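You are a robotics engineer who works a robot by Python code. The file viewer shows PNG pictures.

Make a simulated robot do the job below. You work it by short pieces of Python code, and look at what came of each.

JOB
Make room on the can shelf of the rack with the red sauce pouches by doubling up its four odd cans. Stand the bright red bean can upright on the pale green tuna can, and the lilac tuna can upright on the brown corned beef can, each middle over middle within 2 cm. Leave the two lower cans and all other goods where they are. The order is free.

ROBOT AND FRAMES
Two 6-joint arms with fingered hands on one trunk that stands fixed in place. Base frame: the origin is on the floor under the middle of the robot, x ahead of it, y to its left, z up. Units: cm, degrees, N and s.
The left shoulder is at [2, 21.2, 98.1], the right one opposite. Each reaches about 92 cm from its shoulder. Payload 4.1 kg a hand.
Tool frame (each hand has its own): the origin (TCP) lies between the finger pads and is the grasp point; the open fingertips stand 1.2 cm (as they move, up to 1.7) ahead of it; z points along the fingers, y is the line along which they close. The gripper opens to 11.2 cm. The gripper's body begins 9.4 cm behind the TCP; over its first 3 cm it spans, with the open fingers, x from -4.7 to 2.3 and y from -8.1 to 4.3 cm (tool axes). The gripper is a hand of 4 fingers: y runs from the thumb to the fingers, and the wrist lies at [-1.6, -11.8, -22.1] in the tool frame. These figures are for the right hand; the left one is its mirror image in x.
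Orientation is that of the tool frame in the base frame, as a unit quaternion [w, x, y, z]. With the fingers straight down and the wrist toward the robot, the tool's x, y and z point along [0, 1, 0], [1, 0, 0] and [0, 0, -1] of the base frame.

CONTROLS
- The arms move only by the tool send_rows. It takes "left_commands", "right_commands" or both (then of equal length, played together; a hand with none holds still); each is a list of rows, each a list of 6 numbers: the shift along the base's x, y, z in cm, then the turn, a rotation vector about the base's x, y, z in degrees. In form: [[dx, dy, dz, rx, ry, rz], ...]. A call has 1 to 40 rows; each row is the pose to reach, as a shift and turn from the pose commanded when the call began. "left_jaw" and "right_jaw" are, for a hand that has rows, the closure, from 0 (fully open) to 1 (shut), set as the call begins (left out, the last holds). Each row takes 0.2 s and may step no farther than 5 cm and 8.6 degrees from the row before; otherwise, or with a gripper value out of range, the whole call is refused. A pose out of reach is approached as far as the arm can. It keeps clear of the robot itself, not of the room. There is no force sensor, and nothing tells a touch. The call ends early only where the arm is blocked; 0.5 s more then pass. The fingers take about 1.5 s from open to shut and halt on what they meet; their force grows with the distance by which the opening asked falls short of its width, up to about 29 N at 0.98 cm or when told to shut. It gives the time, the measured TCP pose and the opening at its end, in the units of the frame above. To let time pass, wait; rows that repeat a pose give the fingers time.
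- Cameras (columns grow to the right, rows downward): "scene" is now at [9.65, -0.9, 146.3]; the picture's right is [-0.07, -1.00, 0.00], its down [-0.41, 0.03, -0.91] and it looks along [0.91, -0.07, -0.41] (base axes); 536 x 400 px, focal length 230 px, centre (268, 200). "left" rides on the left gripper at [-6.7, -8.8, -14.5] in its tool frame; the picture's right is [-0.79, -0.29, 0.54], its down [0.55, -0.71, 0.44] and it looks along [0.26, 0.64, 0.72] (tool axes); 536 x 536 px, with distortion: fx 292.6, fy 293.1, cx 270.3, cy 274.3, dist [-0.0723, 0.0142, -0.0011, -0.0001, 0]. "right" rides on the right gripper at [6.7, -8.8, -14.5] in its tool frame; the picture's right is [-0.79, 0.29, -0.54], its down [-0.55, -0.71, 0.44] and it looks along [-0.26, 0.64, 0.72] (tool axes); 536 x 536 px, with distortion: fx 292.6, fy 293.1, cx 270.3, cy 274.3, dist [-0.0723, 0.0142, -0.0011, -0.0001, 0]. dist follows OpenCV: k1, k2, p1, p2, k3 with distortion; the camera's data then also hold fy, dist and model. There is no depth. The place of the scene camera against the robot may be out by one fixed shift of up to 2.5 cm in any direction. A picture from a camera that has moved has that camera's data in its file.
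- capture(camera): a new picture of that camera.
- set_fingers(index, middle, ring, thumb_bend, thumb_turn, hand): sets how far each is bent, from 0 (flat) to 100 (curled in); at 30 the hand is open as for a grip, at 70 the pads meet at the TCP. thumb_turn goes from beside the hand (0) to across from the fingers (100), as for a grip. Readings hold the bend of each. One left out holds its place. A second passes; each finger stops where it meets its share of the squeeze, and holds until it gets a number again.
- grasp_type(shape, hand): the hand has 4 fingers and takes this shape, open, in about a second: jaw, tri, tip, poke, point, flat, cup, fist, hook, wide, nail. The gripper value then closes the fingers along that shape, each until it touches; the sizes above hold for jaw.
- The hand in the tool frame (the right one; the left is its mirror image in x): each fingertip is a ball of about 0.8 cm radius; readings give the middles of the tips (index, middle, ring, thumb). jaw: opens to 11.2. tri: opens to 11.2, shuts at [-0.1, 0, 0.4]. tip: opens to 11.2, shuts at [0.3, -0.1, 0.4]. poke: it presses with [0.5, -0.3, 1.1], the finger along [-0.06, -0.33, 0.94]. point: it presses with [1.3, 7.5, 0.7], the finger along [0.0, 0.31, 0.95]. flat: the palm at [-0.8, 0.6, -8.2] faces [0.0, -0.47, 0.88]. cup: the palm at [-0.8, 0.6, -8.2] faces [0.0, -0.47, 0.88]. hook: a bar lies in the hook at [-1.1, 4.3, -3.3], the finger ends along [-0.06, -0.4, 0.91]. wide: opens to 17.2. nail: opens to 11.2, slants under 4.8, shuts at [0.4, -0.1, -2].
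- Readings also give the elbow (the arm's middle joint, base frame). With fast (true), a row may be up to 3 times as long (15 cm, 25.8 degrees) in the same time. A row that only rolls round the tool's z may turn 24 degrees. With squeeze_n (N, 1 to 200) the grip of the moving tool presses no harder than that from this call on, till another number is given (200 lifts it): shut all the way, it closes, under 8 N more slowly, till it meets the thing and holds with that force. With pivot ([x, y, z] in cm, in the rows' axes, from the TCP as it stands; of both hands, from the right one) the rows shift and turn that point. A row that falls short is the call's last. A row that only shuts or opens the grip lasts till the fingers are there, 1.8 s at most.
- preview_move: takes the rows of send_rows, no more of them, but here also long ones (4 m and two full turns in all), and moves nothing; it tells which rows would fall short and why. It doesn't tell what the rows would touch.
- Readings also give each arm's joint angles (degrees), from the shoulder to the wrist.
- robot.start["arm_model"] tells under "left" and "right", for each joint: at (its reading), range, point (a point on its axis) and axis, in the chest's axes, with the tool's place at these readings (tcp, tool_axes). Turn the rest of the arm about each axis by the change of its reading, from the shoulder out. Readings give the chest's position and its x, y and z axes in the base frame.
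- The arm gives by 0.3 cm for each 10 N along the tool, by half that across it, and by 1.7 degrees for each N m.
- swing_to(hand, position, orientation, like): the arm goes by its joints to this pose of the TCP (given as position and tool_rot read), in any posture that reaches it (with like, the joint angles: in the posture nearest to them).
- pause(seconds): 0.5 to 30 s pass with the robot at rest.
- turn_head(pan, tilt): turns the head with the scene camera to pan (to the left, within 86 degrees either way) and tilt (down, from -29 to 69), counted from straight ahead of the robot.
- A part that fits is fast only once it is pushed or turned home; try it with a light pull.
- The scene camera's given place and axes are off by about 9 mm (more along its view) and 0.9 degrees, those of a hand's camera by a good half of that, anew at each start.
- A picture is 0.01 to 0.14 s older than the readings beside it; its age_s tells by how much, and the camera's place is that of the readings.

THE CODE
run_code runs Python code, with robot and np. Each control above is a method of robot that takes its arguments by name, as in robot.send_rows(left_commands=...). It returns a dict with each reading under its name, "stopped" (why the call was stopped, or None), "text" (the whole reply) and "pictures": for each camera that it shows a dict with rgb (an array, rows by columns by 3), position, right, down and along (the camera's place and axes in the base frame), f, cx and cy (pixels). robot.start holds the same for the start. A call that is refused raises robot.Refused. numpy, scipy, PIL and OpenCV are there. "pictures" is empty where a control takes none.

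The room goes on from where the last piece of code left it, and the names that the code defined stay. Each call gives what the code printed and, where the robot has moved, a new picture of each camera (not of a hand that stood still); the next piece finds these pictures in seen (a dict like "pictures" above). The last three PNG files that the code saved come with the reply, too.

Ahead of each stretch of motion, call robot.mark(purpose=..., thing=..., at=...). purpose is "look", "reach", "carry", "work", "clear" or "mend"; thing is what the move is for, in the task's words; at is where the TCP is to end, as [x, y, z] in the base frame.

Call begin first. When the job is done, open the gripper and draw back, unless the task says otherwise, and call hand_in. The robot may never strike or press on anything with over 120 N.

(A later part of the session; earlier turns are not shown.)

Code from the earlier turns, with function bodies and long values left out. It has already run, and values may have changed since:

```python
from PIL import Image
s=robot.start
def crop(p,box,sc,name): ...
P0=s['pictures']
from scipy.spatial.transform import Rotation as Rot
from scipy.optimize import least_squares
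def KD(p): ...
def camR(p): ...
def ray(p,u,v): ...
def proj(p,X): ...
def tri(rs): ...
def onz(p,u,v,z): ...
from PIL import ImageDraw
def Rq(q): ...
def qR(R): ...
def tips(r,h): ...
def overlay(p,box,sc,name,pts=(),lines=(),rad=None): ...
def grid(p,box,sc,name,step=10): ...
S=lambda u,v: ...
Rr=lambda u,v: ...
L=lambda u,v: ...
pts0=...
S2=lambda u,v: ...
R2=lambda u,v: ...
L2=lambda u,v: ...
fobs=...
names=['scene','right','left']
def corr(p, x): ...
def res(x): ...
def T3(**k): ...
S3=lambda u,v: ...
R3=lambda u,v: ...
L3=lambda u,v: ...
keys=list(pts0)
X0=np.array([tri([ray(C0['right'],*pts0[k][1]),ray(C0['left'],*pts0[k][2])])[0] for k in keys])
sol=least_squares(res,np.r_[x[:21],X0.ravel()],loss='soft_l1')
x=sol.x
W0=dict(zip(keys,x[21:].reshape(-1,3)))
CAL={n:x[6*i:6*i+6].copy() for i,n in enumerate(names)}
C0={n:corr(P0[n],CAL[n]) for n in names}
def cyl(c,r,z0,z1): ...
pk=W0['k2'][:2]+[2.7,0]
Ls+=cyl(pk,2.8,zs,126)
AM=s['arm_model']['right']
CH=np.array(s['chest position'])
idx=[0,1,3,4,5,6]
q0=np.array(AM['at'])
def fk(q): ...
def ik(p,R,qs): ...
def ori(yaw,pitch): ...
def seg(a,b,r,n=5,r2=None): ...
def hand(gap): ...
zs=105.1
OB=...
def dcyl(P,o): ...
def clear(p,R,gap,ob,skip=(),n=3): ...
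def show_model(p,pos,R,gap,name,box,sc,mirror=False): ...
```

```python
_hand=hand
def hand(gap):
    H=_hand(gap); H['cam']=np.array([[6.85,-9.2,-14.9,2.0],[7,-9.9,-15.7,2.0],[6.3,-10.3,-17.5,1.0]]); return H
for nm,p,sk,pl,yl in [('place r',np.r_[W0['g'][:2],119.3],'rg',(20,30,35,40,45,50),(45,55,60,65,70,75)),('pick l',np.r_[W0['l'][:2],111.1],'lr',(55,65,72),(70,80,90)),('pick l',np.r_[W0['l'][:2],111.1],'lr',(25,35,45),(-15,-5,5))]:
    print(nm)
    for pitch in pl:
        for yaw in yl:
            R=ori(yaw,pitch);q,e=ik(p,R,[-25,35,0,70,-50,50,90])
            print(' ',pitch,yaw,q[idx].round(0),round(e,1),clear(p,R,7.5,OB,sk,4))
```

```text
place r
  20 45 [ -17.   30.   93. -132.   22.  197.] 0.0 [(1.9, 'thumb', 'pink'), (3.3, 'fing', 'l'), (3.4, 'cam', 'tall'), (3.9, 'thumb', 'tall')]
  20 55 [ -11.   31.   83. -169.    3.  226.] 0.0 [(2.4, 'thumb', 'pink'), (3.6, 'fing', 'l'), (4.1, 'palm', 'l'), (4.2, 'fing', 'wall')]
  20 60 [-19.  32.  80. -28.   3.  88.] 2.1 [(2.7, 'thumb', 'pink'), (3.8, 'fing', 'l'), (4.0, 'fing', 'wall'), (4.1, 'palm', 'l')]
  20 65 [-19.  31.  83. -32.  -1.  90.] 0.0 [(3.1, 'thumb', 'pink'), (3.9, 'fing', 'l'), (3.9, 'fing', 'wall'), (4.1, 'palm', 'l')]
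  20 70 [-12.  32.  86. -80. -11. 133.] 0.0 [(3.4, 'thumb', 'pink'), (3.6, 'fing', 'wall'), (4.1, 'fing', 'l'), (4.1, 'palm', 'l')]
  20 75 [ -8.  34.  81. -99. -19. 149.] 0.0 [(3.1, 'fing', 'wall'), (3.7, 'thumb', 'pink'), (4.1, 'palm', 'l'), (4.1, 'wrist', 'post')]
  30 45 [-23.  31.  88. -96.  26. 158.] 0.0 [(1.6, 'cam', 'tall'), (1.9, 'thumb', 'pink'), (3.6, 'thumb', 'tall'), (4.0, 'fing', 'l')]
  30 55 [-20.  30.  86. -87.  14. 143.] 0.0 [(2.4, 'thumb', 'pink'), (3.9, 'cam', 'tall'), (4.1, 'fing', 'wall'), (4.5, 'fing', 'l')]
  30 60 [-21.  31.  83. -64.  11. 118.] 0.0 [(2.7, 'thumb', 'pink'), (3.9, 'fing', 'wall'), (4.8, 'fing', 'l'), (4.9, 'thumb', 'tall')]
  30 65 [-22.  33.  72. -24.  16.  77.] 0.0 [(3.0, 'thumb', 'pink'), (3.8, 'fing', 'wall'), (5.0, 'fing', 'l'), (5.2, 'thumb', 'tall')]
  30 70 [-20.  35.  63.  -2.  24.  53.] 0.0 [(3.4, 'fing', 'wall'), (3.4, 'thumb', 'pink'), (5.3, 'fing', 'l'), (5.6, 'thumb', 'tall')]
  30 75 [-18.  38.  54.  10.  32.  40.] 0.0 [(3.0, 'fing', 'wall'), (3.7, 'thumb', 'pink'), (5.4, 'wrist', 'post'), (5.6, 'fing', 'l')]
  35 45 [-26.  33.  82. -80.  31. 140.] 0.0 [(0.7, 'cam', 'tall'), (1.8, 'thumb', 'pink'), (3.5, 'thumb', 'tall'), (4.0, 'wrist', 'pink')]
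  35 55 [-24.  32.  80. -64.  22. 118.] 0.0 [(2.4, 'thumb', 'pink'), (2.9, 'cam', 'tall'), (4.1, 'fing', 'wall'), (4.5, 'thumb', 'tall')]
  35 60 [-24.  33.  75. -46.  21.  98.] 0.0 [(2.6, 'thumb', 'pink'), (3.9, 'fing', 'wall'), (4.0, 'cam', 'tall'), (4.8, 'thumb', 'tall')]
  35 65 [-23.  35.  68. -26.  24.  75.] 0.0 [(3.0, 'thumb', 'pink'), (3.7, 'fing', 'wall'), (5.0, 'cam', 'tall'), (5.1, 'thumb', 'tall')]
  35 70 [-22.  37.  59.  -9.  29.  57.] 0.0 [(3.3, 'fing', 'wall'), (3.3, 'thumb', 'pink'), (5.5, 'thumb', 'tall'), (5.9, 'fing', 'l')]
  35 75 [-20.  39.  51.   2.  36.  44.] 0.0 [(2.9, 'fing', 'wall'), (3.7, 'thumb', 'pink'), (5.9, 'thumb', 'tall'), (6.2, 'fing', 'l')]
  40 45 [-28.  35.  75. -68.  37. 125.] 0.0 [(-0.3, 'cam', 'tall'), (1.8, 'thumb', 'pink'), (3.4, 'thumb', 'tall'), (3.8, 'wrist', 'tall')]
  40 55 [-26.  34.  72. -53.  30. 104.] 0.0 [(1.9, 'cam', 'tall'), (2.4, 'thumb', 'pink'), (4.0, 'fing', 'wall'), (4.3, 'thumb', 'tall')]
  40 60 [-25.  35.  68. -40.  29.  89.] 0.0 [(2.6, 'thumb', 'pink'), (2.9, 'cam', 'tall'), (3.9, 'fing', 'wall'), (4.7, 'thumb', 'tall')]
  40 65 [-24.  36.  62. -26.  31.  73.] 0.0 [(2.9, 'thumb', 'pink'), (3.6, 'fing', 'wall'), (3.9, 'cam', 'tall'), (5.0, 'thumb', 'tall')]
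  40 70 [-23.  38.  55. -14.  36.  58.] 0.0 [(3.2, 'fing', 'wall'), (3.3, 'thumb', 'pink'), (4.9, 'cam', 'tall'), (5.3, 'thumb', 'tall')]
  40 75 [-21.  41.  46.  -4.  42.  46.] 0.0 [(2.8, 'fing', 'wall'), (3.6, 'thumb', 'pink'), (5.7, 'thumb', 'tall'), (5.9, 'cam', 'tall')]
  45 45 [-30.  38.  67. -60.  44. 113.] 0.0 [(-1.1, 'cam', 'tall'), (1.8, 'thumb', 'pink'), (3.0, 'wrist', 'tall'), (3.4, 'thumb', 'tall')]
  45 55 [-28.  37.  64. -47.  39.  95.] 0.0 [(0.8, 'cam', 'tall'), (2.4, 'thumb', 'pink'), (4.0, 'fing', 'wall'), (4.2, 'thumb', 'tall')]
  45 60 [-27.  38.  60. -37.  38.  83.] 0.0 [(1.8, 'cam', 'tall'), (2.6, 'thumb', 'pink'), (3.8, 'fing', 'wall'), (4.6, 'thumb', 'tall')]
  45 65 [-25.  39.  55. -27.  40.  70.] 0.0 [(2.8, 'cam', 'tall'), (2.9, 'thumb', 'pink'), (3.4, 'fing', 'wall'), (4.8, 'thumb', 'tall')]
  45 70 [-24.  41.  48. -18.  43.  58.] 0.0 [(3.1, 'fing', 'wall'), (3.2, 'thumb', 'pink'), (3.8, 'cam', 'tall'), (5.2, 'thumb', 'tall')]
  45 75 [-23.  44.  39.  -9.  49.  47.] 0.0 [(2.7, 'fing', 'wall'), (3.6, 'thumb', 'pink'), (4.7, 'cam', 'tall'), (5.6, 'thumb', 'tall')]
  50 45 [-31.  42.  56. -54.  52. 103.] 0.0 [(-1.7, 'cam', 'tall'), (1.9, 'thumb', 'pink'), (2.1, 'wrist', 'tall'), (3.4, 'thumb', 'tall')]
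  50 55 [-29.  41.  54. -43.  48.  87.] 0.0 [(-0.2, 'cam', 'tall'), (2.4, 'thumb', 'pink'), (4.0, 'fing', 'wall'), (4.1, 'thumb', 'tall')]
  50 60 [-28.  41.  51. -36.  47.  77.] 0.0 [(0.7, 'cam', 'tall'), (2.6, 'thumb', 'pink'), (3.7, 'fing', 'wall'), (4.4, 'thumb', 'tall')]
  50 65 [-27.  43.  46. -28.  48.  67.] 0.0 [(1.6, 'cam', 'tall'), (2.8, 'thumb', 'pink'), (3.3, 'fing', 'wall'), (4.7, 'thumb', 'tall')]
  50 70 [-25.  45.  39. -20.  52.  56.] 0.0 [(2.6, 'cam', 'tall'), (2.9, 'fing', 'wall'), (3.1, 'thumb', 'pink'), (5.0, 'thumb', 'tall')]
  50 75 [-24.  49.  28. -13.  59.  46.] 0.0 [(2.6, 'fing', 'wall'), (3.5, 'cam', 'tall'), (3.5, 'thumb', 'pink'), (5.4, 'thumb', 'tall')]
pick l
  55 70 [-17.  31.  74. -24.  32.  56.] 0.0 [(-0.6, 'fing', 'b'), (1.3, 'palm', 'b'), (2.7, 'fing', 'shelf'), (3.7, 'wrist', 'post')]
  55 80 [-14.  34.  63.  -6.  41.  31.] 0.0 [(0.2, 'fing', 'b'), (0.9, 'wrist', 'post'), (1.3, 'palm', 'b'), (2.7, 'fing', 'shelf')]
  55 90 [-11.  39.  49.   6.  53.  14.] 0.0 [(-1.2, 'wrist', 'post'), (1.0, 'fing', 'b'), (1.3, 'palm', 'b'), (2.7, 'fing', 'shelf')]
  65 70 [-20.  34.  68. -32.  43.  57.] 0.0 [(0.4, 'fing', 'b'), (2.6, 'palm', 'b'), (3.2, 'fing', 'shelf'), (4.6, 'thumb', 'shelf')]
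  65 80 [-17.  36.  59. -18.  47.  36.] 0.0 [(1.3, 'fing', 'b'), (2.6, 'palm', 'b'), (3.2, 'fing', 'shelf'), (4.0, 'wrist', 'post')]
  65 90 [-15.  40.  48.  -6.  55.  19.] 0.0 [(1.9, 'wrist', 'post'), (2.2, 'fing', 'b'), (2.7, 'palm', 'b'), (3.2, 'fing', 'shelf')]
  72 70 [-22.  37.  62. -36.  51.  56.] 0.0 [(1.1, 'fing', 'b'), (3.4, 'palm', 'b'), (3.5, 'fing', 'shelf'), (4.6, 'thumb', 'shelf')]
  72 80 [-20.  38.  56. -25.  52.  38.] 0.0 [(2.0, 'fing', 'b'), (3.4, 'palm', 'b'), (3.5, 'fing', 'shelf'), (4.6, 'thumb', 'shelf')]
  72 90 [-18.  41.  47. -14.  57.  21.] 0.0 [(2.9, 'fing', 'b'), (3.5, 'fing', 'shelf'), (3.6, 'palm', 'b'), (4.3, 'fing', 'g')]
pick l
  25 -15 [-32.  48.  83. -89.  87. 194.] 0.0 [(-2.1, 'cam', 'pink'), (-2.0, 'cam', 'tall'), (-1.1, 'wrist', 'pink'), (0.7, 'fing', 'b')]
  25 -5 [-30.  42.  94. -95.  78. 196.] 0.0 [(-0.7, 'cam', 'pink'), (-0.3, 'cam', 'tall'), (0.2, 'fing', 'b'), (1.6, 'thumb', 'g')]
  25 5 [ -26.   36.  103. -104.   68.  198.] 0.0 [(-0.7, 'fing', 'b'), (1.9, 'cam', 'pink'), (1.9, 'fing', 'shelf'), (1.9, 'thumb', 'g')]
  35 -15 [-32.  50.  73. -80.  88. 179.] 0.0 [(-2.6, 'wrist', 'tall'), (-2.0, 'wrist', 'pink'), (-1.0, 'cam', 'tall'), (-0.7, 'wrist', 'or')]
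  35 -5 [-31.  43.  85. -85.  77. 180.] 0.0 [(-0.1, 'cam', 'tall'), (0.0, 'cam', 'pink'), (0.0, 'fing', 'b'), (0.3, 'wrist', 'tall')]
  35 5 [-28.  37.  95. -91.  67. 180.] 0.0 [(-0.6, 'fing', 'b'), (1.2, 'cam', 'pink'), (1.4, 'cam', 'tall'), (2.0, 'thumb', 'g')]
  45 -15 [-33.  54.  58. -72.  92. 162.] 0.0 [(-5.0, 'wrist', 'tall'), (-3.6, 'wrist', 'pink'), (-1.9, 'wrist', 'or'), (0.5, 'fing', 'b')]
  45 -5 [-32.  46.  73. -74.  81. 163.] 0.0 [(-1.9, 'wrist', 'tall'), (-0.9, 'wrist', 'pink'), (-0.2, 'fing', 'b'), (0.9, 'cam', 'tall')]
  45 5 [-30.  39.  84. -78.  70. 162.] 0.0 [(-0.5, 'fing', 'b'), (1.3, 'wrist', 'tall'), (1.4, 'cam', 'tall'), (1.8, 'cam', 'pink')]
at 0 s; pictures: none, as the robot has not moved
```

```python
from scipy.interpolate import PchipInterpolator
cur={'p':np.array(s['right_position'],float),'R':Rq(s['right_tool_rot']),'yp':(78.,90.),'q':np.array(s['right_joint angles'])}
def path(wps,vl=3.2,va=6.5,start=None):
    # wps: list of (x,y,z,yaw,pitch); smooth, eased
    A=np.array([start if start is not None else np.r_[cur['p'],cur['yp']]]+[np.array(w,float) for w in wps])
    d=[max(np.linalg.norm(b[:3]-a[:3])/vl,np.degrees((ori(*b[3:])*ori(*a[3:]).inv()).magnitude())/va,1e-3) for a,b in zip(A,A[1:])]
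    u=np.r_[0,np.cumsum(d)]; f=PchipInterpolator(u,A)
    n=max(2,int(np.ceil(u[-1]+2))); 
    w=np.minimum(1,np.minimum(np.arange(n)+1,n-np.arange(n))/2.8); t=np.cumsum(w)/w.sum()*u[-1]
    return f(t)
def rows(Pth):
    return [list(map(float,np.r_[a[:3]-cur['p'],np.degrees((ori(*a[3:])*cur['R'].inv()).as_rotvec())])) for a in Pth]
def check(Pth,gap,skip=(),ob=None,held=None,q=None):
    ob=ob or OB; q=cur['q'] if q is None else q
    for a in Pth:
        R=ori(*a[3:]);q,e=ik(a[:3],R,q); J=fk(q)[2]
        fa=np.linspace(J[3],J[5],8); dp=min((dcyl(fa,ob[k])-5.5).min() for k in ('post','tall'))
        ex=''
        if held is not None:
            Pc=np.array([[a[0],a[1],a[2]-held+h] for h in np.linspace(0,8.3,6)]); dd=[]
            for k,o in ob.items():
                if k in skip: continue
                dr=np.linalg.norm(Pc[0,:2]-o[0])-o[1]-2.65; dz=Pc[0,2]-o[3]
                dd.append((round(max(dr,dz),1),k))
            ex=min(dd)
        print(a.round(1),q[idx].round(0),round(e,1),clear(a[:3],R,gap,ob,skip,2),'fa',round(dp,1),ex)
    return q
def go(Pth,**k):
    r=robot.send_rows(right_commands=rows(Pth),**k)
    a=Pth[-1];cur.update(p=a[:3].copy(),R=ori(*a[3:]),yp=tuple(a[3:]),q=np.array(r['right_joint angles']))
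    print('stopped',r['stopped'],'t',r['t'],'pos',r['right_position'],'err',(np.array(r['right_position'])-a[:3]).round(2),'rot err',np.degrees((Rq(r['right_tool_rot'])*cur['R'].inv()).as_rotvec()).round(2),'gap',r['right_finger_gap'],r['right_joint angles'])
    print(r['right_fingertips'],r['right_bend'])
    return r
PA=path([(44,-17.5,125,58,65),(52.5,-17.5,119,44,45)])
q=check(PA,8.6)
print(robot.preview_move(right_commands=rows(PA))['text'])
PB=path([(57.6,-16.8,111,44,45)],vl=2,start=PA[-1]); q=check(PB,8.6,q=q)
PC=path([(58.2,-16.5,117,46,45),(62,-13.5,121.5,54,45),(68,-7.8,122,66,45),(71.7,-4.3,121,70,45)],start=PB[-1]); q=check(PC,5.3,skip='r',held=5.9,q=q)
```

```text
[ 34.2 -20.3 128.7  76.6  88.3] [-53.  -5.  87. -45.  92.  56.] 0.0 [(14.0, 'fing', 'post'), (17.0, 'palm', 'post')] fa 27.8 
[ 35.6 -19.7 128.4  73.7  84.9] [-51.  -4.  87. -44.  90.  60.] 0.0 [(13.2, 'fing', 'post'), (16.1, 'palm', 'post')] fa 26.8 
[ 37.6 -18.8 127.8  69.8  80.2] [-49.  -3.  88. -44.  85.  65.] 0.0 [(12.0, 'fing', 'post'), (14.9, 'palm', 'post')] fa 25.5 
[ 39.6 -18.2 127.   65.9  75.3] [-46.  -3.  91. -44.  80.  71.] 0.0 [(10.9, 'fing', 'post'), (13.7, 'palm', 'post')] fa 24.3 
[ 41.7 -17.7 126.1  62.1  70.5] [-44.  -2.  93. -44.  74.  77.] 0.0 [(9.8, 'fing', 'post'), (12.5, 'palm', 'post')] fa 23.2 
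[ 43.8 -17.5 125.1  58.4  65.6] [-41.  -3.  97. -46.  67.  84.] 0.0 [(8.6, 'fing', 'post'), (11.3, 'palm', 'post')] fa 22.2 
[ 45.9 -17.5 124.   54.8  60.6] [-38.  -3. 101. -48.  60.  91.] 0.0 [(7.4, 'fing', 'post'), (10.0, 'palm', 'post')] fa 21.1 
[ 48.  -17.5 122.6  51.2  55.6] [-34.  -2. 106. -53.  52. 101.] 0.0 [(6.3, 'fing', 'post'), (8.4, 'fing', 'r')] fa 20.2 
[ 50.2 -17.5 120.9  47.7  50.5] [-31.  -2. 112. -60.  44. 113.] 0.0 [(5.5, 'fing', 'post'), (6.1, 'fing', 'r')] fa 19.3 
[ 51.7 -17.5 119.7  45.2  46.8] [-27.  -1. 116. -69.  39. 124.] 0.0 [(4.5, 'fing', 'r'), (5.0, 'fing', 'post')] fa 18.7 
[ 52.5 -17.5 119.   44.   45. ] [-26.  -1. 118. -74.  36. 130.] 0.0 [(3.8, 'fing', 'r'), (4.9, 'fing', 'post')] fa 18.4 
every row is in reach
right fingertips at the last pose, as now bent (base frame): [[57.6, -21.1, 119.5], [56.5, -22.3, 117.9], [55.2, -23.6, 116.6], [48.1, -12.6, 118.8]]
[ 52.9 -17.5 118.4  44.   45. ] [-25.  -0. 118. -75.  35. 132.] 0.0 [(3.3, 'fing', 'r'), (4.9, 'fing', 'post')] fa 18.1 
[ 53.6 -17.4 117.3  44.   45. ] [-23.   1. 119. -79.  33. 135.] 0.0 [(2.3, 'fing', 'r'), (4.9, 'fing', 'post')] fa 17.6 
[ 54.6 -17.2 115.8  44.   45. ] [-21.   3. 121. -84.  31. 139.] 0.0 [(1.1, 'fing', 'r'), (4.1, 'thumb', 'r')] fa 16.8 
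[ 55.5 -17.1 114.2  44.   45. ] [-19.   4. 122. -90.  29. 144.] 0.0 [(0.8, 'fing', 'r'), (2.9, 'thumb', 'r')] fa 16.1 
[ 56.5 -16.9 112.7  44.   45. ] [-17.   6. 122. -96.  28. 150.] 0.0 [(0.9, 'fing', 'r'), (2.2, 'thumb', 'r')] fa 15.3 
[ 57.2 -16.8 111.6  44.   45. ] [ -15.    8.  122. -100.   27.  154.] 0.0 [(1.4, 'fing', 'r'), (1.7, 'thumb', 'r')] fa 14.8 
[ 57.6 -16.8 111.   44.   45. ] [ -14.    9.  122. -103.   26.  156.] 0.0 [(1.5, 'fing', 'r'), (1.5, 'thumb', 'r')] fa 14.6 
[ 57.6 -16.8 112.1  44.1  45. ] [-16.   8. 121. -97.  27. 151.] 0.0 [(3.4, 'fing', 'shelf'), (3.9, 'fing', 'b')] fa 14.5 (np.float64(6.0), 'l')
[ 57.8 -16.7 114.3  44.6  45. ] [-18.   8. 117. -88.  28. 142.] 0.0 [(4.5, 'fing', 'b'), (4.9, 'palm', 'post')] fa 14.3 (np.float64(5.8), 'l')
[ 58.2 -16.5 116.9  45.9  45. ] [-21.   8. 112. -77.  30. 131.] 0.0 [(4.9, 'palm', 'post'), (5.2, 'fing', 'b')] fa 13.8 (np.float64(5.4), 'l')
[ 59.4 -15.7 119.4  48.6  45. ] [-23.  10. 104. -66.  31. 118.] 0.0 [(5.3, 'fing', 'b'), (5.5, 'palm', 'post')] fa 12.7 (np.float64(4.0), 'l')
[ 61.3 -14.1 121.2  52.6  45. ] [-24.  14.  94. -54.  33. 104.] 0.0 [(5.7, 'fing', 'b'), (5.8, 'fing', 'l')] fa 11.1 (np.float64(1.9), 'l')
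[ 63.2 -12.4 121.7  56.7  45. ] [-24.  18.  86. -45.  33.  92.] 0.0 [(4.8, 'fing', 'l'), (6.1, 'fing', 'b')] fa 9.7 (np.float64(2.4), 'l')
[ 65.3 -10.4 121.9  61.2  45. ] [-24.  23.  76. -35.  35.  80.] 0.0 [(4.8, 'fing', 'l'), (5.5, 'thumb', 'pink')] fa 8.6 (np.float64(2.6), 'l')
[ 67.5  -8.3 122.   65.2  45. ] [-25.  29.  65. -26.  39.  69.] 0.0 [(4.4, 'thumb', 'pink'), (4.9, 'fing', 'l')] fa 8.2 (np.float64(2.6), 'g')
[ 69.5  -6.4 121.8  67.9  45. ] [-25.  35.  54. -21.  43.  62.] 0.0 [(3.8, 'thumb', 'pink'), (5.2, 'fing', 'g')] fa 8.6 (np.float64(2.4), 'g')
[ 71.   -5.  121.3  69.4  45. ] [-25.  40.  45. -18.  47.  58.] 0.0 [(3.5, 'thumb', 'pink'), (4.2, 'cam', 'tall')] fa 9.4 (np.float64(1.9), 'g')
[ 71.7  -4.3 121.   70.   45. ] [-25.  43.  41. -17.  49.  56.] 0.0 [(3.4, 'fing', 'wall'), (3.6, 'thumb', 'pink')] fa 9.8 (np.float64(1.6), 'g')
at 0 s; pictures: scene
```

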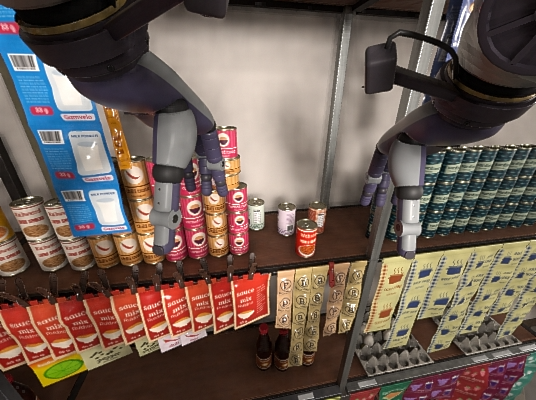

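```python
robot.mark(purpose='reach',thing='bright red bean can',at=[57.6,-16.8,111.0])
r=robot.grasp_type(shape='tri',hand='right'); print(r['right_fingertips'],r['right_finger_gap'])
PA=path([(44,-18.6,125,58,65),(52.8,-18.6,119,44,45)])
r1=go(PA,right_jaw=0.18)
```

```text
[[1.23, 6.23, 0.42], [-1.12, 6.42, 0.35], [-2.67, -1.82, -3.84], [0.01, -6.41, 0.24]] 11.15
stopped None t 3.6 pos [52.81, -18.41, 118.93] err [ 0.01  0.19 -0.07] rot err [ 0.21  0.08 -0.06] gap 9.27 [-24.4, -0.6, 0.0, 117.1, -72.6, 35.3, 128.2]
[[1.16, 5.38, 0.54], [-1.05, 5.38, 0.39], [-2.77, -2.07, -4.48], [-0.01, -5.54, 0.34]] [37.0, 37.0, 94.0, 37.0, 98.0]
at 4 s; pictures: scene, right
```

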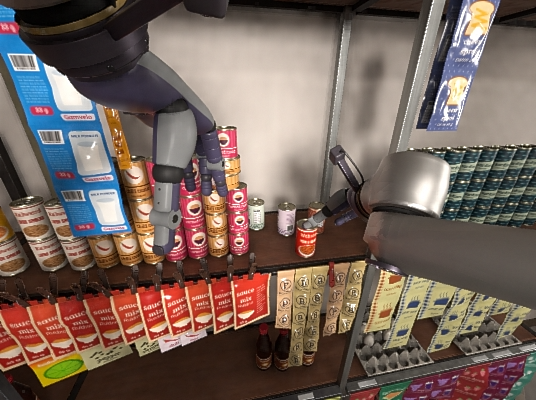

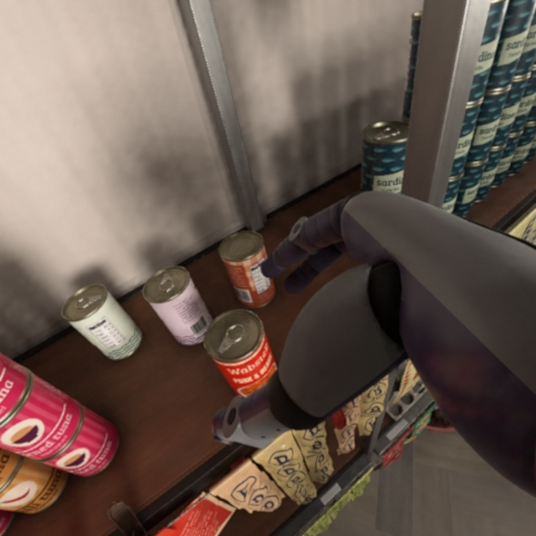

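```python
P1=dict(seen)
c1=corr(P1['right'],CAL['right'])
Ls=[]
for c in 'glbr': Ls+=cyl(W0[c],2.62,zs,W0[c][2])
overlay(c1,(50,220,300,420),5,'a.png',lines=Ls)
grid(P1['right'],(0,340,400,536),3,'b.png')
grid(P1['scene'],(280,120,460,280),6,'c.png')
```

```text
at 4 s; pictures: a.png, b.png, c.png
```

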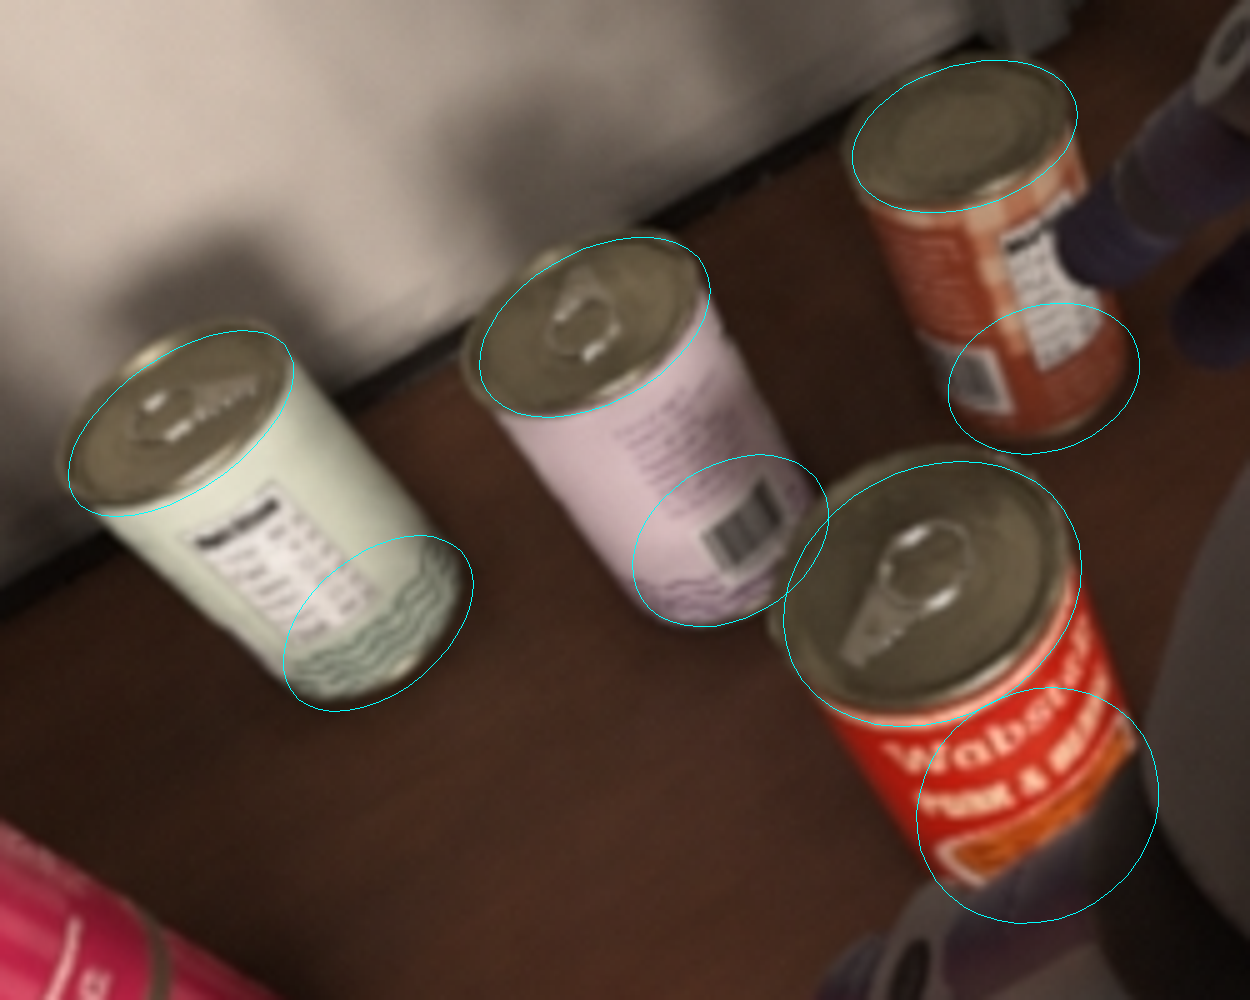

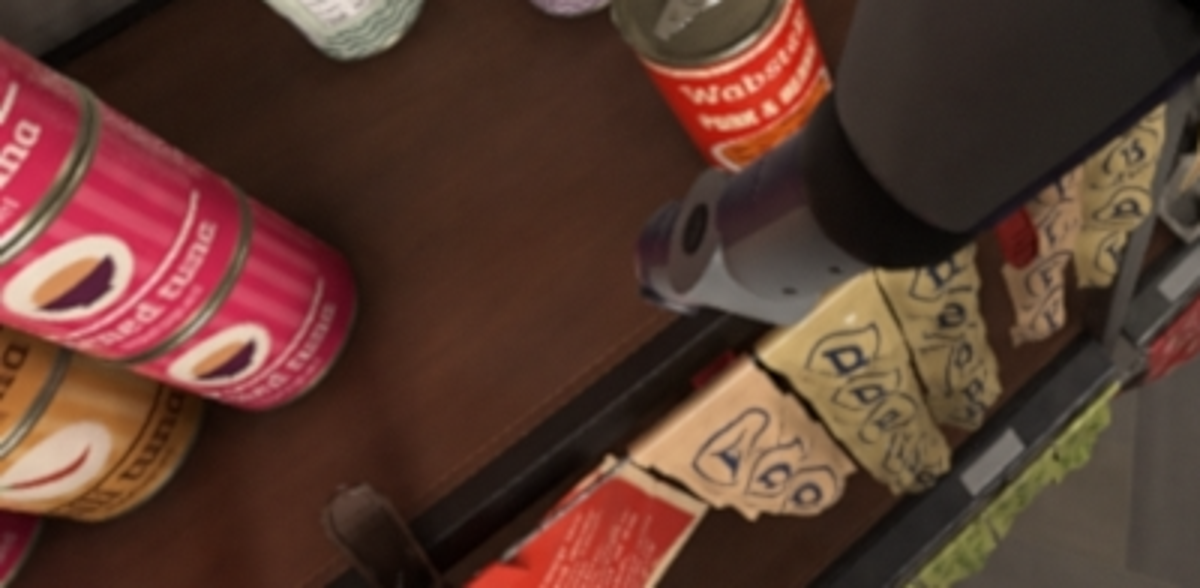

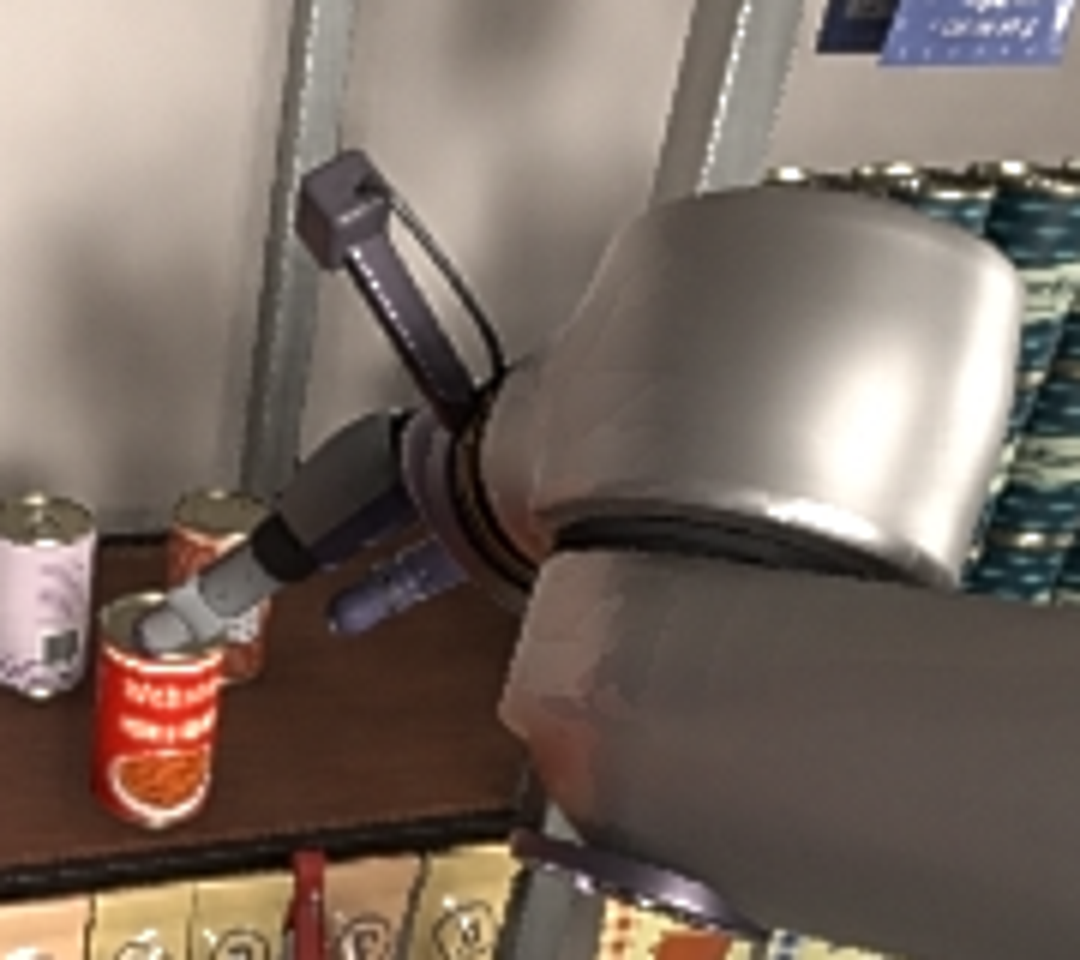

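```python
views=[('scene',P0['scene']),('right',P0['right']),('left',P0['left']),('right',P1['right'])]
PO=[(i,k,pts0[k][i],.5) for k in pts0 if k not in 'glbr' for i in range(3)]
A1=lambda u,v:(50+u/5,220+v/5); B1=lambda u,v:(u/3,340+v/3)
PO+=[(3,'p14',A1(745,528),.7)]+[(3,k,B1(*uv),1.) for k,uv in dict(k2=(68,278),k3=(220,355),k4=(48,463),p4=(628,455),p5=(752,355),p10=(992,462),p11=(1184,274),p1=(710,508),p6=(873,270)).items()]
# top rims: centre only (first three views) or bounding box
TC=[(i,c,pts0[c][i],.4) for c in 'glbr' for i in range(3)]
def bb(F,u0,u1,v0,v1): a=F(u0,v0);b=F(u1,v1); return np.array([a[0],b[0],a[1],b[1]])
TB=[(3,'g',bb(A1,57,292,318,516),.5),(3,'l',bb(A1,460,708,229,418),.5),(3,'b',bb(A1,843,1074,53,212),.5),(3,'r',bb(A1,768,1078,446,717),.5)]
# lowest picture point of the bottom rims (v max)
BV=[(0,'g',170+424/7,.4),(0,'l',170+466/7,.4),(0,'r',170+616/7,.4),(1,'g',70+503/6,.5),(1,'l',70+728/6,.5),(1,'r',70+1043/6,.5),(1,'b',70+870/6,.5),(2,'l',100+617/6,.5),(2,'r',100+677/6,.5),(2,'g',100+750/6,.5),(3,'g',220+700/5,.6),(3,'l',220+630/5,.6),(3,'b',220+440/5,.6)]
FO=[(names.index(n),s,h,f,uv) for n,h,f,uv in fobs]
pk_=[k for k in pts0 if k not in 'glbr']
ang=np.linspace(0,2*np.pi,72,endpoint=False)
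def circ(c,r,z): return np.c_[c[0]+r*np.cos(ang),c[1]+r*np.sin(ang),np.full(len(ang),z)]
def box(p,c,r,z):
    uv=proj(p,circ(c,r,z)); return np.array([uv[:,0].min(),uv[:,0].max(),uv[:,1].min(),uv[:,1].max()])
def unpack(x):
    cal={n:x[6*i:6*i+6] for i,n in enumerate(names)}
    cans={c:x[22+4*i:26+4*i] for i,c in enumerate('glbr')}
    X=dict(zip(pk_,x[38:38+3*len(pk_)].reshape(-1,3)))
    dv=x[38+3*len(pk_):].reshape(-1,6)
    return cal,x[18:21],x[21],cans,X,dv
def res2(x):
    cal,fo,z0,cans,X,dv=unpack(x); C=[corr(p,cal[n]+dv[i]) for i,(n,p) in enumerate(views)]; r=[]
    for i in range(len(views)):
        o=[a for a in PO if a[0]==i]
        if o: r+=list(((proj(C[i],np.array([X[a[1]] for a in o]))-np.array([a[2] for a in o]))/np.array([[a[3]] for a in o])).ravel())
    for i,c,uv,sg in TC:
        b=box(C[i],cans[c],cans[c][3],cans[c][2]); r+=[((b[0]+b[1])/2-uv[0])/sg,((b[2]+b[3])/2-uv[1])/sg]
    for i,c,b0,sg in TB: r+=list(np.nan_to_num(box(C[i],cans[c],cans[c][3],cans[c][2])-b0)/sg)
    for i,c,v,sg in BV: r+=[(box(C[i],cans[c],cans[c][3],z0)[3]-v)/sg]
    for i,st,h,f,uv in FO:
        o=fo*[(1 if h=='right' else -1),1,1]
        W=Rq(st[h+'_tool_rot']).apply(np.array(st[h+'_fingertips'][f])+o)+st[h+'_position']
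        r+=list((proj(C[i],W)[0]-uv)/1.5)
    r+=list(x[0:3]/1.8)+list(x[3:6]/.55)+list(x[6:9]/.35)+list(x[9:12]/.35)+list(x[12:15]/.35)+list(x[15:18]/.35)+list(fo/.5)
    r+=list((dv/[.07,.07,.07,.1,.1,.1]).ravel())
    zz=np.array([X[k][2] for k in ['p4','p5','p6','p7','p8']]); r+=list((zz-zz.mean())/.15)
    return np.array(r)
xx=np.r_[x[:21],zs,np.concatenate([np.r_[W0[c],2.63] for c in 'glbr']),np.concatenate([W0[k] for k in pk_]),np.zeros(6*len(views))]
def solve(xx):
    so=least_squares(res2,xx,loss='soft_l1'); cal,fo,z0,cans,X,dv=unpack(so.x)
    sd=unpack(np.sqrt(np.diag(np.linalg.inv(so.jac.T@so.jac))))
    print('rms',np.sqrt(np.mean(so.fun**2)).round(2),'fo',fo.round(2),'shelf',z0.round(2))
    for n in cal: print(n,cal[n].round(2),sd[0][n].round(2))
    for c in cans: print(c,cans[c].round(2),sd[3][c].round(2))
    return so.x
xx=solve(xx); CAL,fo,zs,cans,XX,dv=unpack(xx)
print({k:XX[k].round(1) for k in ['k1','k2','k3','p8']})
```

```text
rms 0.64 fo [ 0.14 -0.16  0.28] shelf 105.15
scene [ 2.29  3.37  0.36 -0.23  0.18 -0.44] [0.23 0.29 0.32 0.28 0.27 0.22]
right [ 0.4   0.17 -0.11  0.09 -0.14 -0.11] [0.11 0.17 0.25 0.2  0.18 0.24]
left [-0.13 -0.28  0.    0.23 -0.23 -0.76] [0.17 0.19 0.24 0.23 0.24 0.21]
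g [ 72.15  -4.18 113.38   2.76] [0.43 0.15 0.32 0.05]
l [ 68.56 -13.24 113.36   2.8 ] [0.41 0.13 0.32 0.05]
b [ 68.81 -22.54 113.34   2.77] [0.43 0.16 0.34 0.06]
r [ 58.1  -16.85 113.32   2.75] [0.33 0.12 0.34 0.04]
{'k1': array([5.800e+01, 1.000e-01, 1.215e+02]), 'k2': array([5.800e+01, 1.000e-01, 1.152e+02]), 'k3': array([ 58. ,   0.5, 108.9]), 'p8': array([ 53.3, -32.1, 105.2])}
at 4 s; pictures: none, as the robot has not moved
```

```python
for c in 'glbr': OB[c]=(cans[c][:2].copy(),2.68,zs,cans[c][2])
def fwd(yaw): return np.array([np.cos(np.radians(yaw)),np.sin(np.radians(yaw))])
gp=np.r_[cans['r'][:2]-.55*fwd(44),111.0]
robot.mark(purpose='reach',thing='bright red bean can',at=gp.round(1).tolist())
PB=path([(55.6,-18.3,114.6,44,45),(*gp,44,45)],vl=2)
r2=go(PB)
P2=dict(r2['pictures']); print(P2.keys())
c2=corr(P2['right'],CAL['right'])
Ls=[]
for c in 'glbr': Ls+=cyl(cans[c],cans[c][3],zs,cans[c][2])
overlay(c2,(0,130,400,480),3,'a.png',lines=Ls,pts=tips(r2,'right'),rad=.8)
```

```text
stopped None t 5.4 pos [57.5, -16.89, 110.93] err [-0.21  0.34 -0.07] rot err [ 0.03  0.06 -0.28] gap 9.27 [-14.5, 8.6, 0.0, 122.1, -101.6, 26.2, 155.2]
[[1.16, 5.38, 0.54], [-1.05, 5.38, 0.39], [-2.77, -2.07, -4.48], [-0.01, -5.54, 0.34]] [37.0, 37.0, 94.0, 37.0, 98.0]
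dict_keys([])
Traceback (most recent call last):
  File "code15", line 9, in <module>
    c2=corr(P2['right'],CAL['right'])
            ~~^^^^^^^^^
KeyError: 'right'
at 5 s; pictures: scene, right
```

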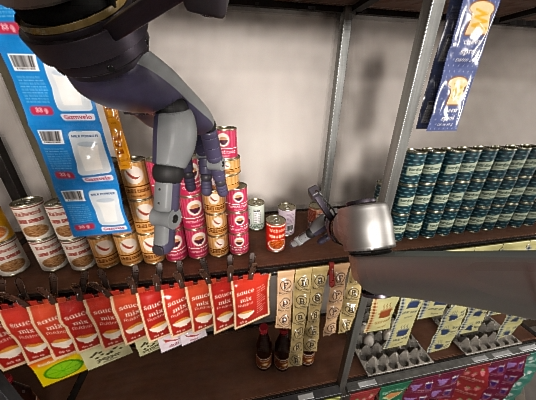

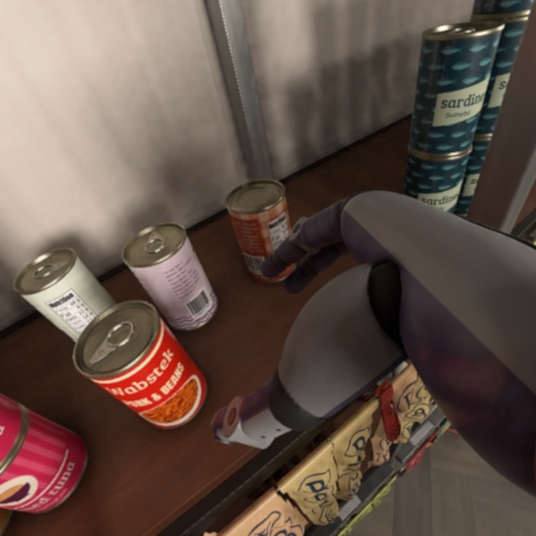

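```python
P2=dict(seen)
P2b={k:robot.capture(camera=k)['pictures'][k] for k in ('right','scene','left')}
print([np.abs(P2[k]['rgb'].astype(int)-P2b[k]['rgb']).mean() for k in ('right','scene')])
c2=corr(P2b['right'],CAL['right']); cs=corr(P2b['scene'],CAL['scene']); cl=corr(P2b['left'],CAL['left'])
Ls=[]
for c in 'glbr': Ls+=cyl(cans[c],cans[c][3],zs,cans[c][2])
overlay(c2,(0,160,320,460),4,'a.png',lines=Ls,pts=tips(r2,'right'),rad=.8)
overlay(cs,(210,170,360,290),7,'b.png',lines=Ls,pts=tips(r2,'right'),rad=.8)
overlay(cl,(230,100,450,290),5,'c.png',lines=Ls,pts=tips(r2,'right'),rad=.8)
```

```text
[np.float64(6.15848462909334), np.float64(0.8346470771144279)]
at 5 s; pictures: a.png, b.png, c.png
```

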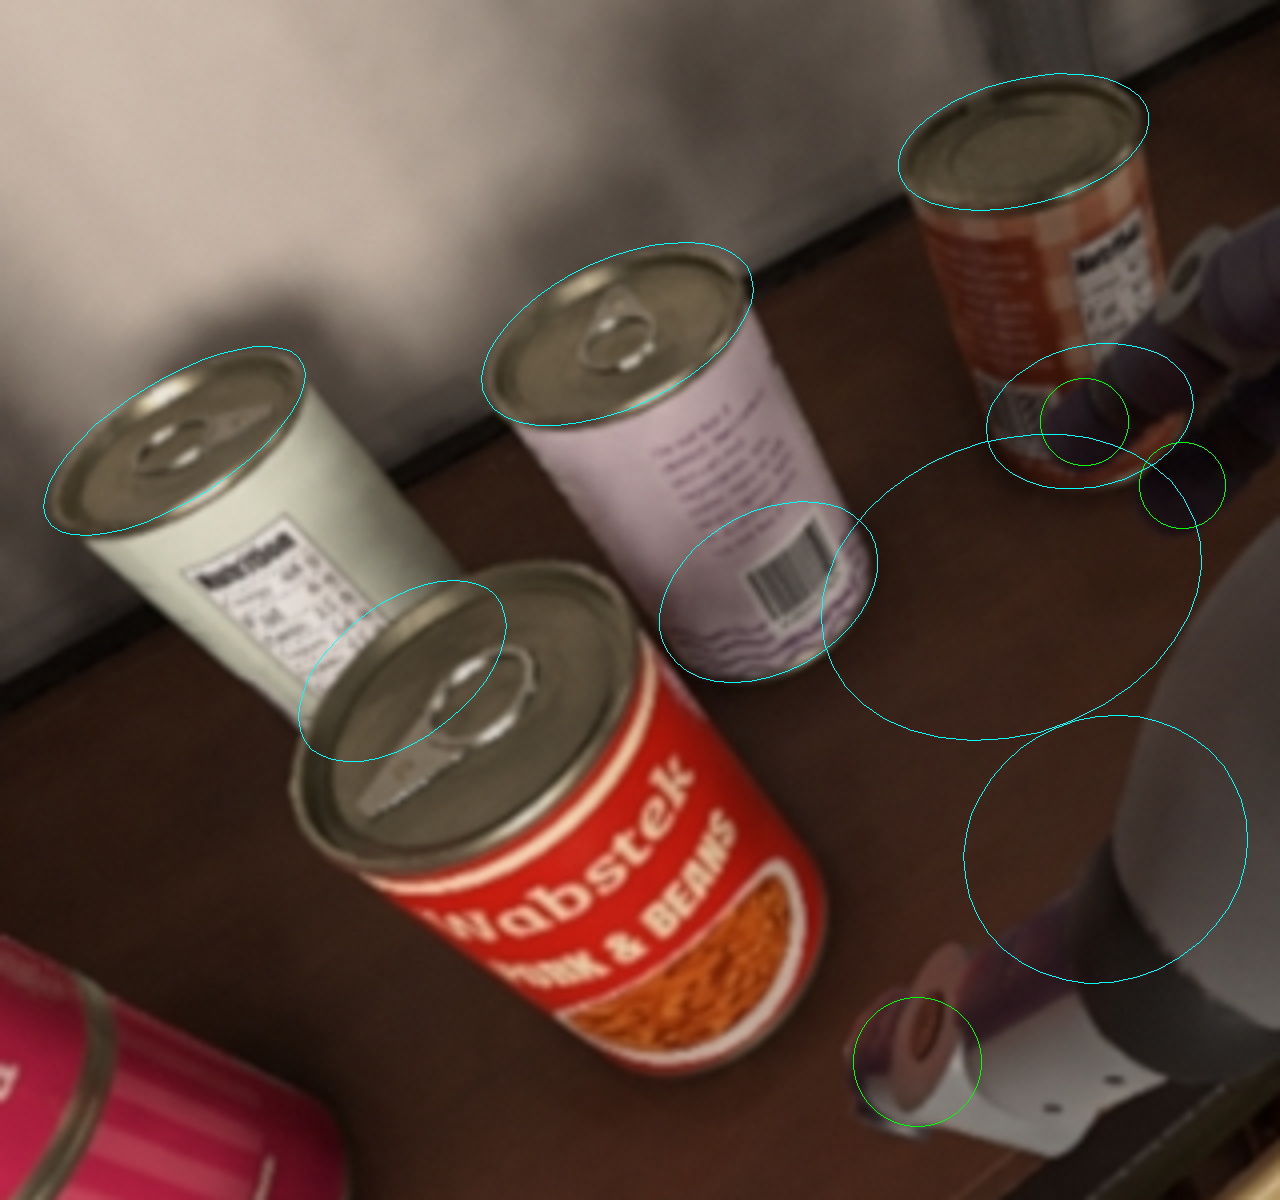

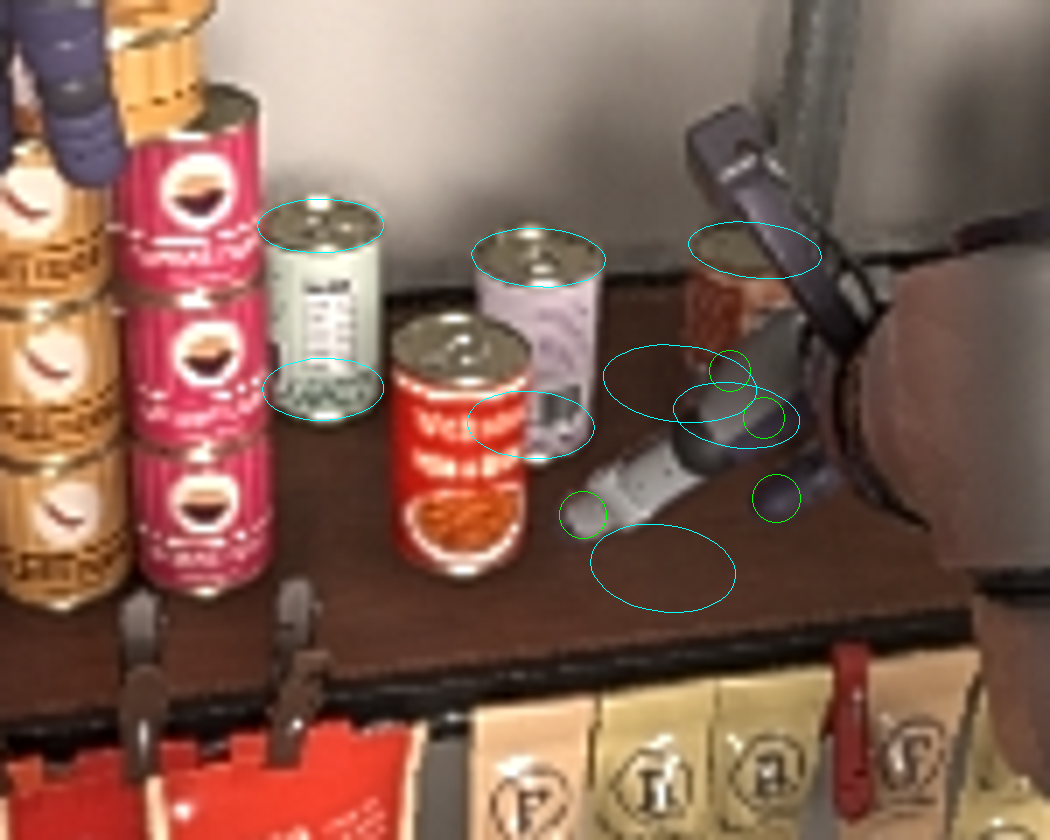

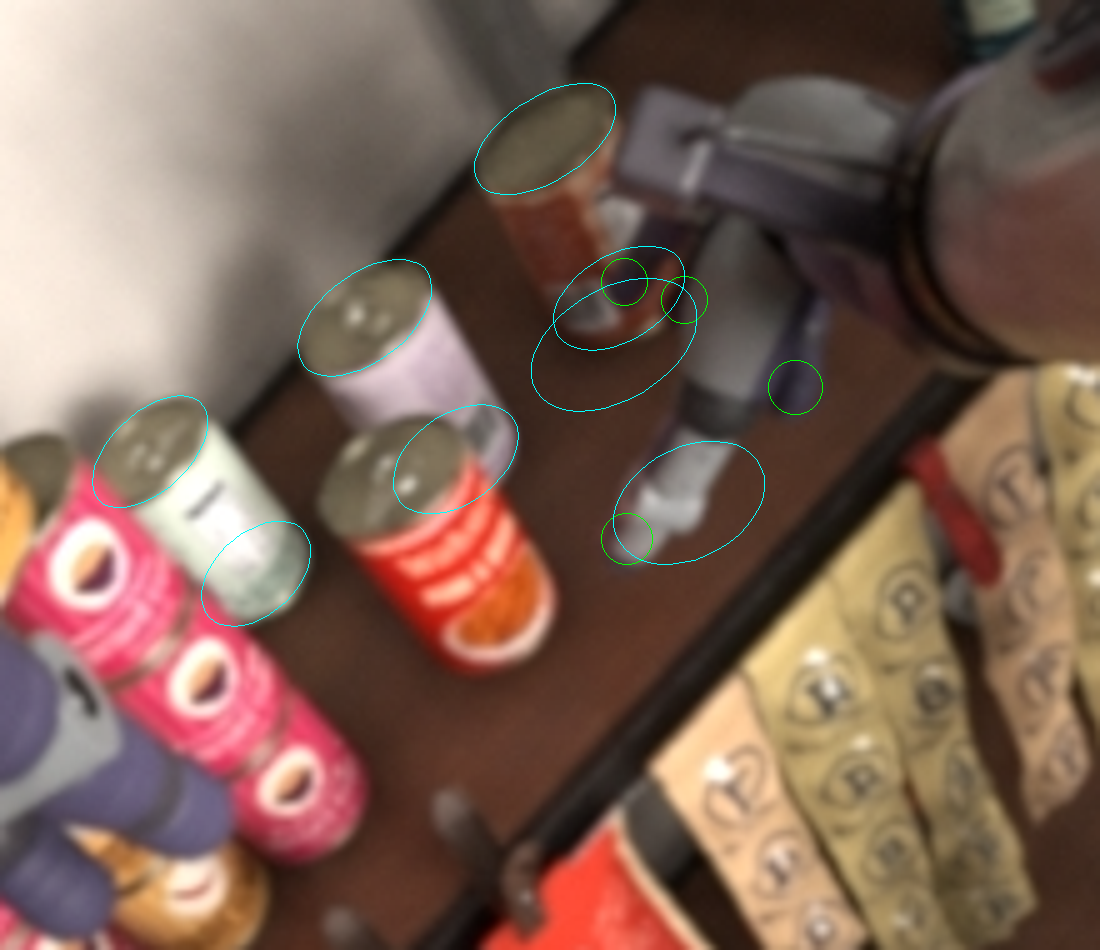

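```python
A2=lambda u,v:(u/4,160+v/4)
views.append(('right',P2b['right']))
TB+=[(4,'g',bb(A2,49,305,345,540),.5),(4,'l',bb(A2,484,752,247,427),.5),(4,'b',bb(A2,900,1148,77,212),.5)]
BV+=[(4,'l',160+684/4,.6)]
PO+=[(4,'p14',A2(793,573),.7)]
xx=solve(np.r_[xx,np.zeros(6)]); CAL,fo,zs,cans,XX,dv=unpack(xx)
c2=corr(P2b['right'],CAL['right']+dv[4]); cs=corr(P2b['scene'],CAL['scene']+dv[0]); cl=corr(P2b['left'],CAL['left']+dv[2])
def fr(v):
    b=box(c2,v,v[3],v[2]); r=list(b-bb(A2,289,643,560,876))+[box(c2,v,v[3],zs)[3]-160-1080/4]
    for c,uv,vb in [(cs,(210+461/7,170+350/7),170+577/7),(cl,(230+394/5,100+476/5),100+676/5)]:
        b=box(c,v,v[3],v[2]); r+=[(b[0]+b[1])/2-uv[0],(b[2]+b[3])/2-uv[1],box(c,v,v[3],zs)[3]-vb]
    return r
so=least_squares(fr,[60,-9,113.3,2.7]); red=so.x; print(red.round(2),so.fun.round(1))
for c in 'glb': OB[c]=(cans[c][:2].copy(),2.68,zs,cans[c][2])
OB['r']=(red[:2].copy(),2.68,zs,red[2]); OB['pink']=((60.5,.6),2.8,zs,124)
for pitch in (45,55):
  for yaw in (20,30,40,50,60,70,80,90):
    R=ori(yaw,pitch);p=np.r_[red[:2]-.55*fwd(yaw),111];q,e=ik(p,R,cur['q'])
    print(pitch,yaw,q[idx].round(0),round(e,1),clear(p,R,8.3,OB,'r',4))
```

```text
rms 0.65 fo [ 0.13 -0.14  0.31] shelf 105.03
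scene [ 2.3   3.37  0.34 -0.27  0.17 -0.41] [0.22 0.28 0.31 0.26 0.26 0.22]
right [ 0.42  0.14 -0.08  0.05 -0.18 -0.09] [0.11 0.16 0.24 0.18 0.18 0.22]
left [-0.14 -0.29 -0.01  0.2  -0.22 -0.73] [0.16 0.18 0.23 0.21 0.22 0.21]
g [ 72.24  -4.17 113.29   2.76] [0.33 0.14 0.25 0.04]
l [ 68.62 -13.24 113.28   2.78] [0.31 0.12 0.25 0.03]
b [ 68.86 -22.56 113.27   2.75] [0.32 0.15 0.26 0.04]
r [ 58.17 -16.87 113.22   2.76] [0.28 0.12 0.28 0.04]
[ 60.9   -9.19 113.31   2.71] [ 0.2 -0.2 -0.3  0.2  0.1  0.   0.1 -0.5  0.2  0.1 -0.2]
45 20 [-34.  25. 109. -85.  60. 168.] 0.0 [(1.7, 'thumb', 'pink'), (1.8, 'fing', 'l'), (2.3, 'fing', 'shelf'), (3.6, 'cam', 'tall')]
45 30 [-30.  21. 113. -91.  49. 164.] 0.0 [(1.0, 'fing', 'l'), (2.3, 'fing', 'shelf'), (2.3, 'thumb', 'pink'), (3.5, 'thumb', 'clip')]
45 40 [-25.  18. 115. -96.  38. 159.] 0.0 [(0.5, 'fing', 'l'), (2.3, 'fing', 'shelf'), (3.0, 'thumb', 'pink'), (3.6, 'thumb', 'clip')]
45 50 [-20.  16. 115. -99.  26. 153.] 0.0 [(0.1, 'fing', 'l'), (2.3, 'fing', 'shelf'), (3.8, 'thumb', 'clip'), (3.9, 'thumb', 'pink')]
45 60 [-16.  16. 113. -96.  14. 141.] 0.0 [(-0.5, 'fing', 'l'), (2.3, 'fing', 'shelf'), (3.7, 'fing', 'b'), (4.0, 'thumb', 'clip')]
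45 70 [-18.  17. 106. -48.  10.  89.] 0.0 [(-0.8, 'fing', 'l'), (2.3, 'fing', 'shelf'), (3.4, 'fing', 'b'), (4.4, 'thumb', 'clip')]
45 80 [  -2.   20.   99. -142.  -19.  168.] 0.0 [(-1.6, 'fing', 'l'), (2.3, 'fing', 'shelf'), (3.3, 'fing', 'b'), (3.7, 'palm', 'b')]
45 90 [   1.   24.   92. -139.  -31.  159.] 0.0 [(-2.0, 'fing', 'l'), (1.5, 'wrist', 'post'), (2.3, 'fing', 'shelf'), (2.6, 'palm', 'b')]
55 20 [-36.  29.  98. -72.  66. 150.] 0.0 [(1.0, 'cam', 'tall'), (1.7, 'fing', 'l'), (1.7, 'thumb', 'pink'), (2.7, 'fing', 'shelf')]
55 30 [-33.  25. 103. -75.  56. 144.] 0.0 [(1.0, 'fing', 'l'), (2.3, 'thumb', 'pink'), (2.7, 'cam', 'tall'), (2.7, 'fing', 'shelf')]
55 40 [-30.  22. 105. -76.  46. 137.] 0.0 [(0.4, 'fing', 'l'), (2.7, 'fing', 'shelf'), (3.1, 'thumb', 'pink'), (3.7, 'thumb', 'clip')]
55 50 [-26.  20. 106. -74.  36. 126.] 0.0 [(-0.1, 'fing', 'l'), (2.7, 'fing', 'shelf'), (3.8, 'thumb', 'clip'), (3.9, 'thumb', 'pink')]
55 60 [-24.  19. 105. -66.  28. 109.] 0.0 [(-0.6, 'fing', 'l'), (2.7, 'fing', 'shelf'), (3.7, 'fing', 'b'), (4.1, 'thumb', 'clip')]
55 70 [-22.  19.  99. -45.  24.  81.] 0.0 [(-0.7, 'fing', 'l'), (2.7, 'fing', 'shelf'), (3.4, 'fing', 'b'), (4.4, 'thumb', 'clip')]
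55 80 [  -5.   22.   86. -175.  -29.  195.] 0.0 [(-1.5, 'fing', 'l'), (2.7, 'fing', 'shelf'), (3.6, 'fing', 'b'), (4.5, 'palm', 'l')]
55 90 [  -2.   25.   83. -162.  -35.  176.] 0.0 [(-2.1, 'fing', 'l'), (2.7, 'fing', 'shelf'), (3.5, 'fing', 'b'), (3.5, 'palm', 'l')]
at 5 s; pictures: none, as the robot has not moved
```

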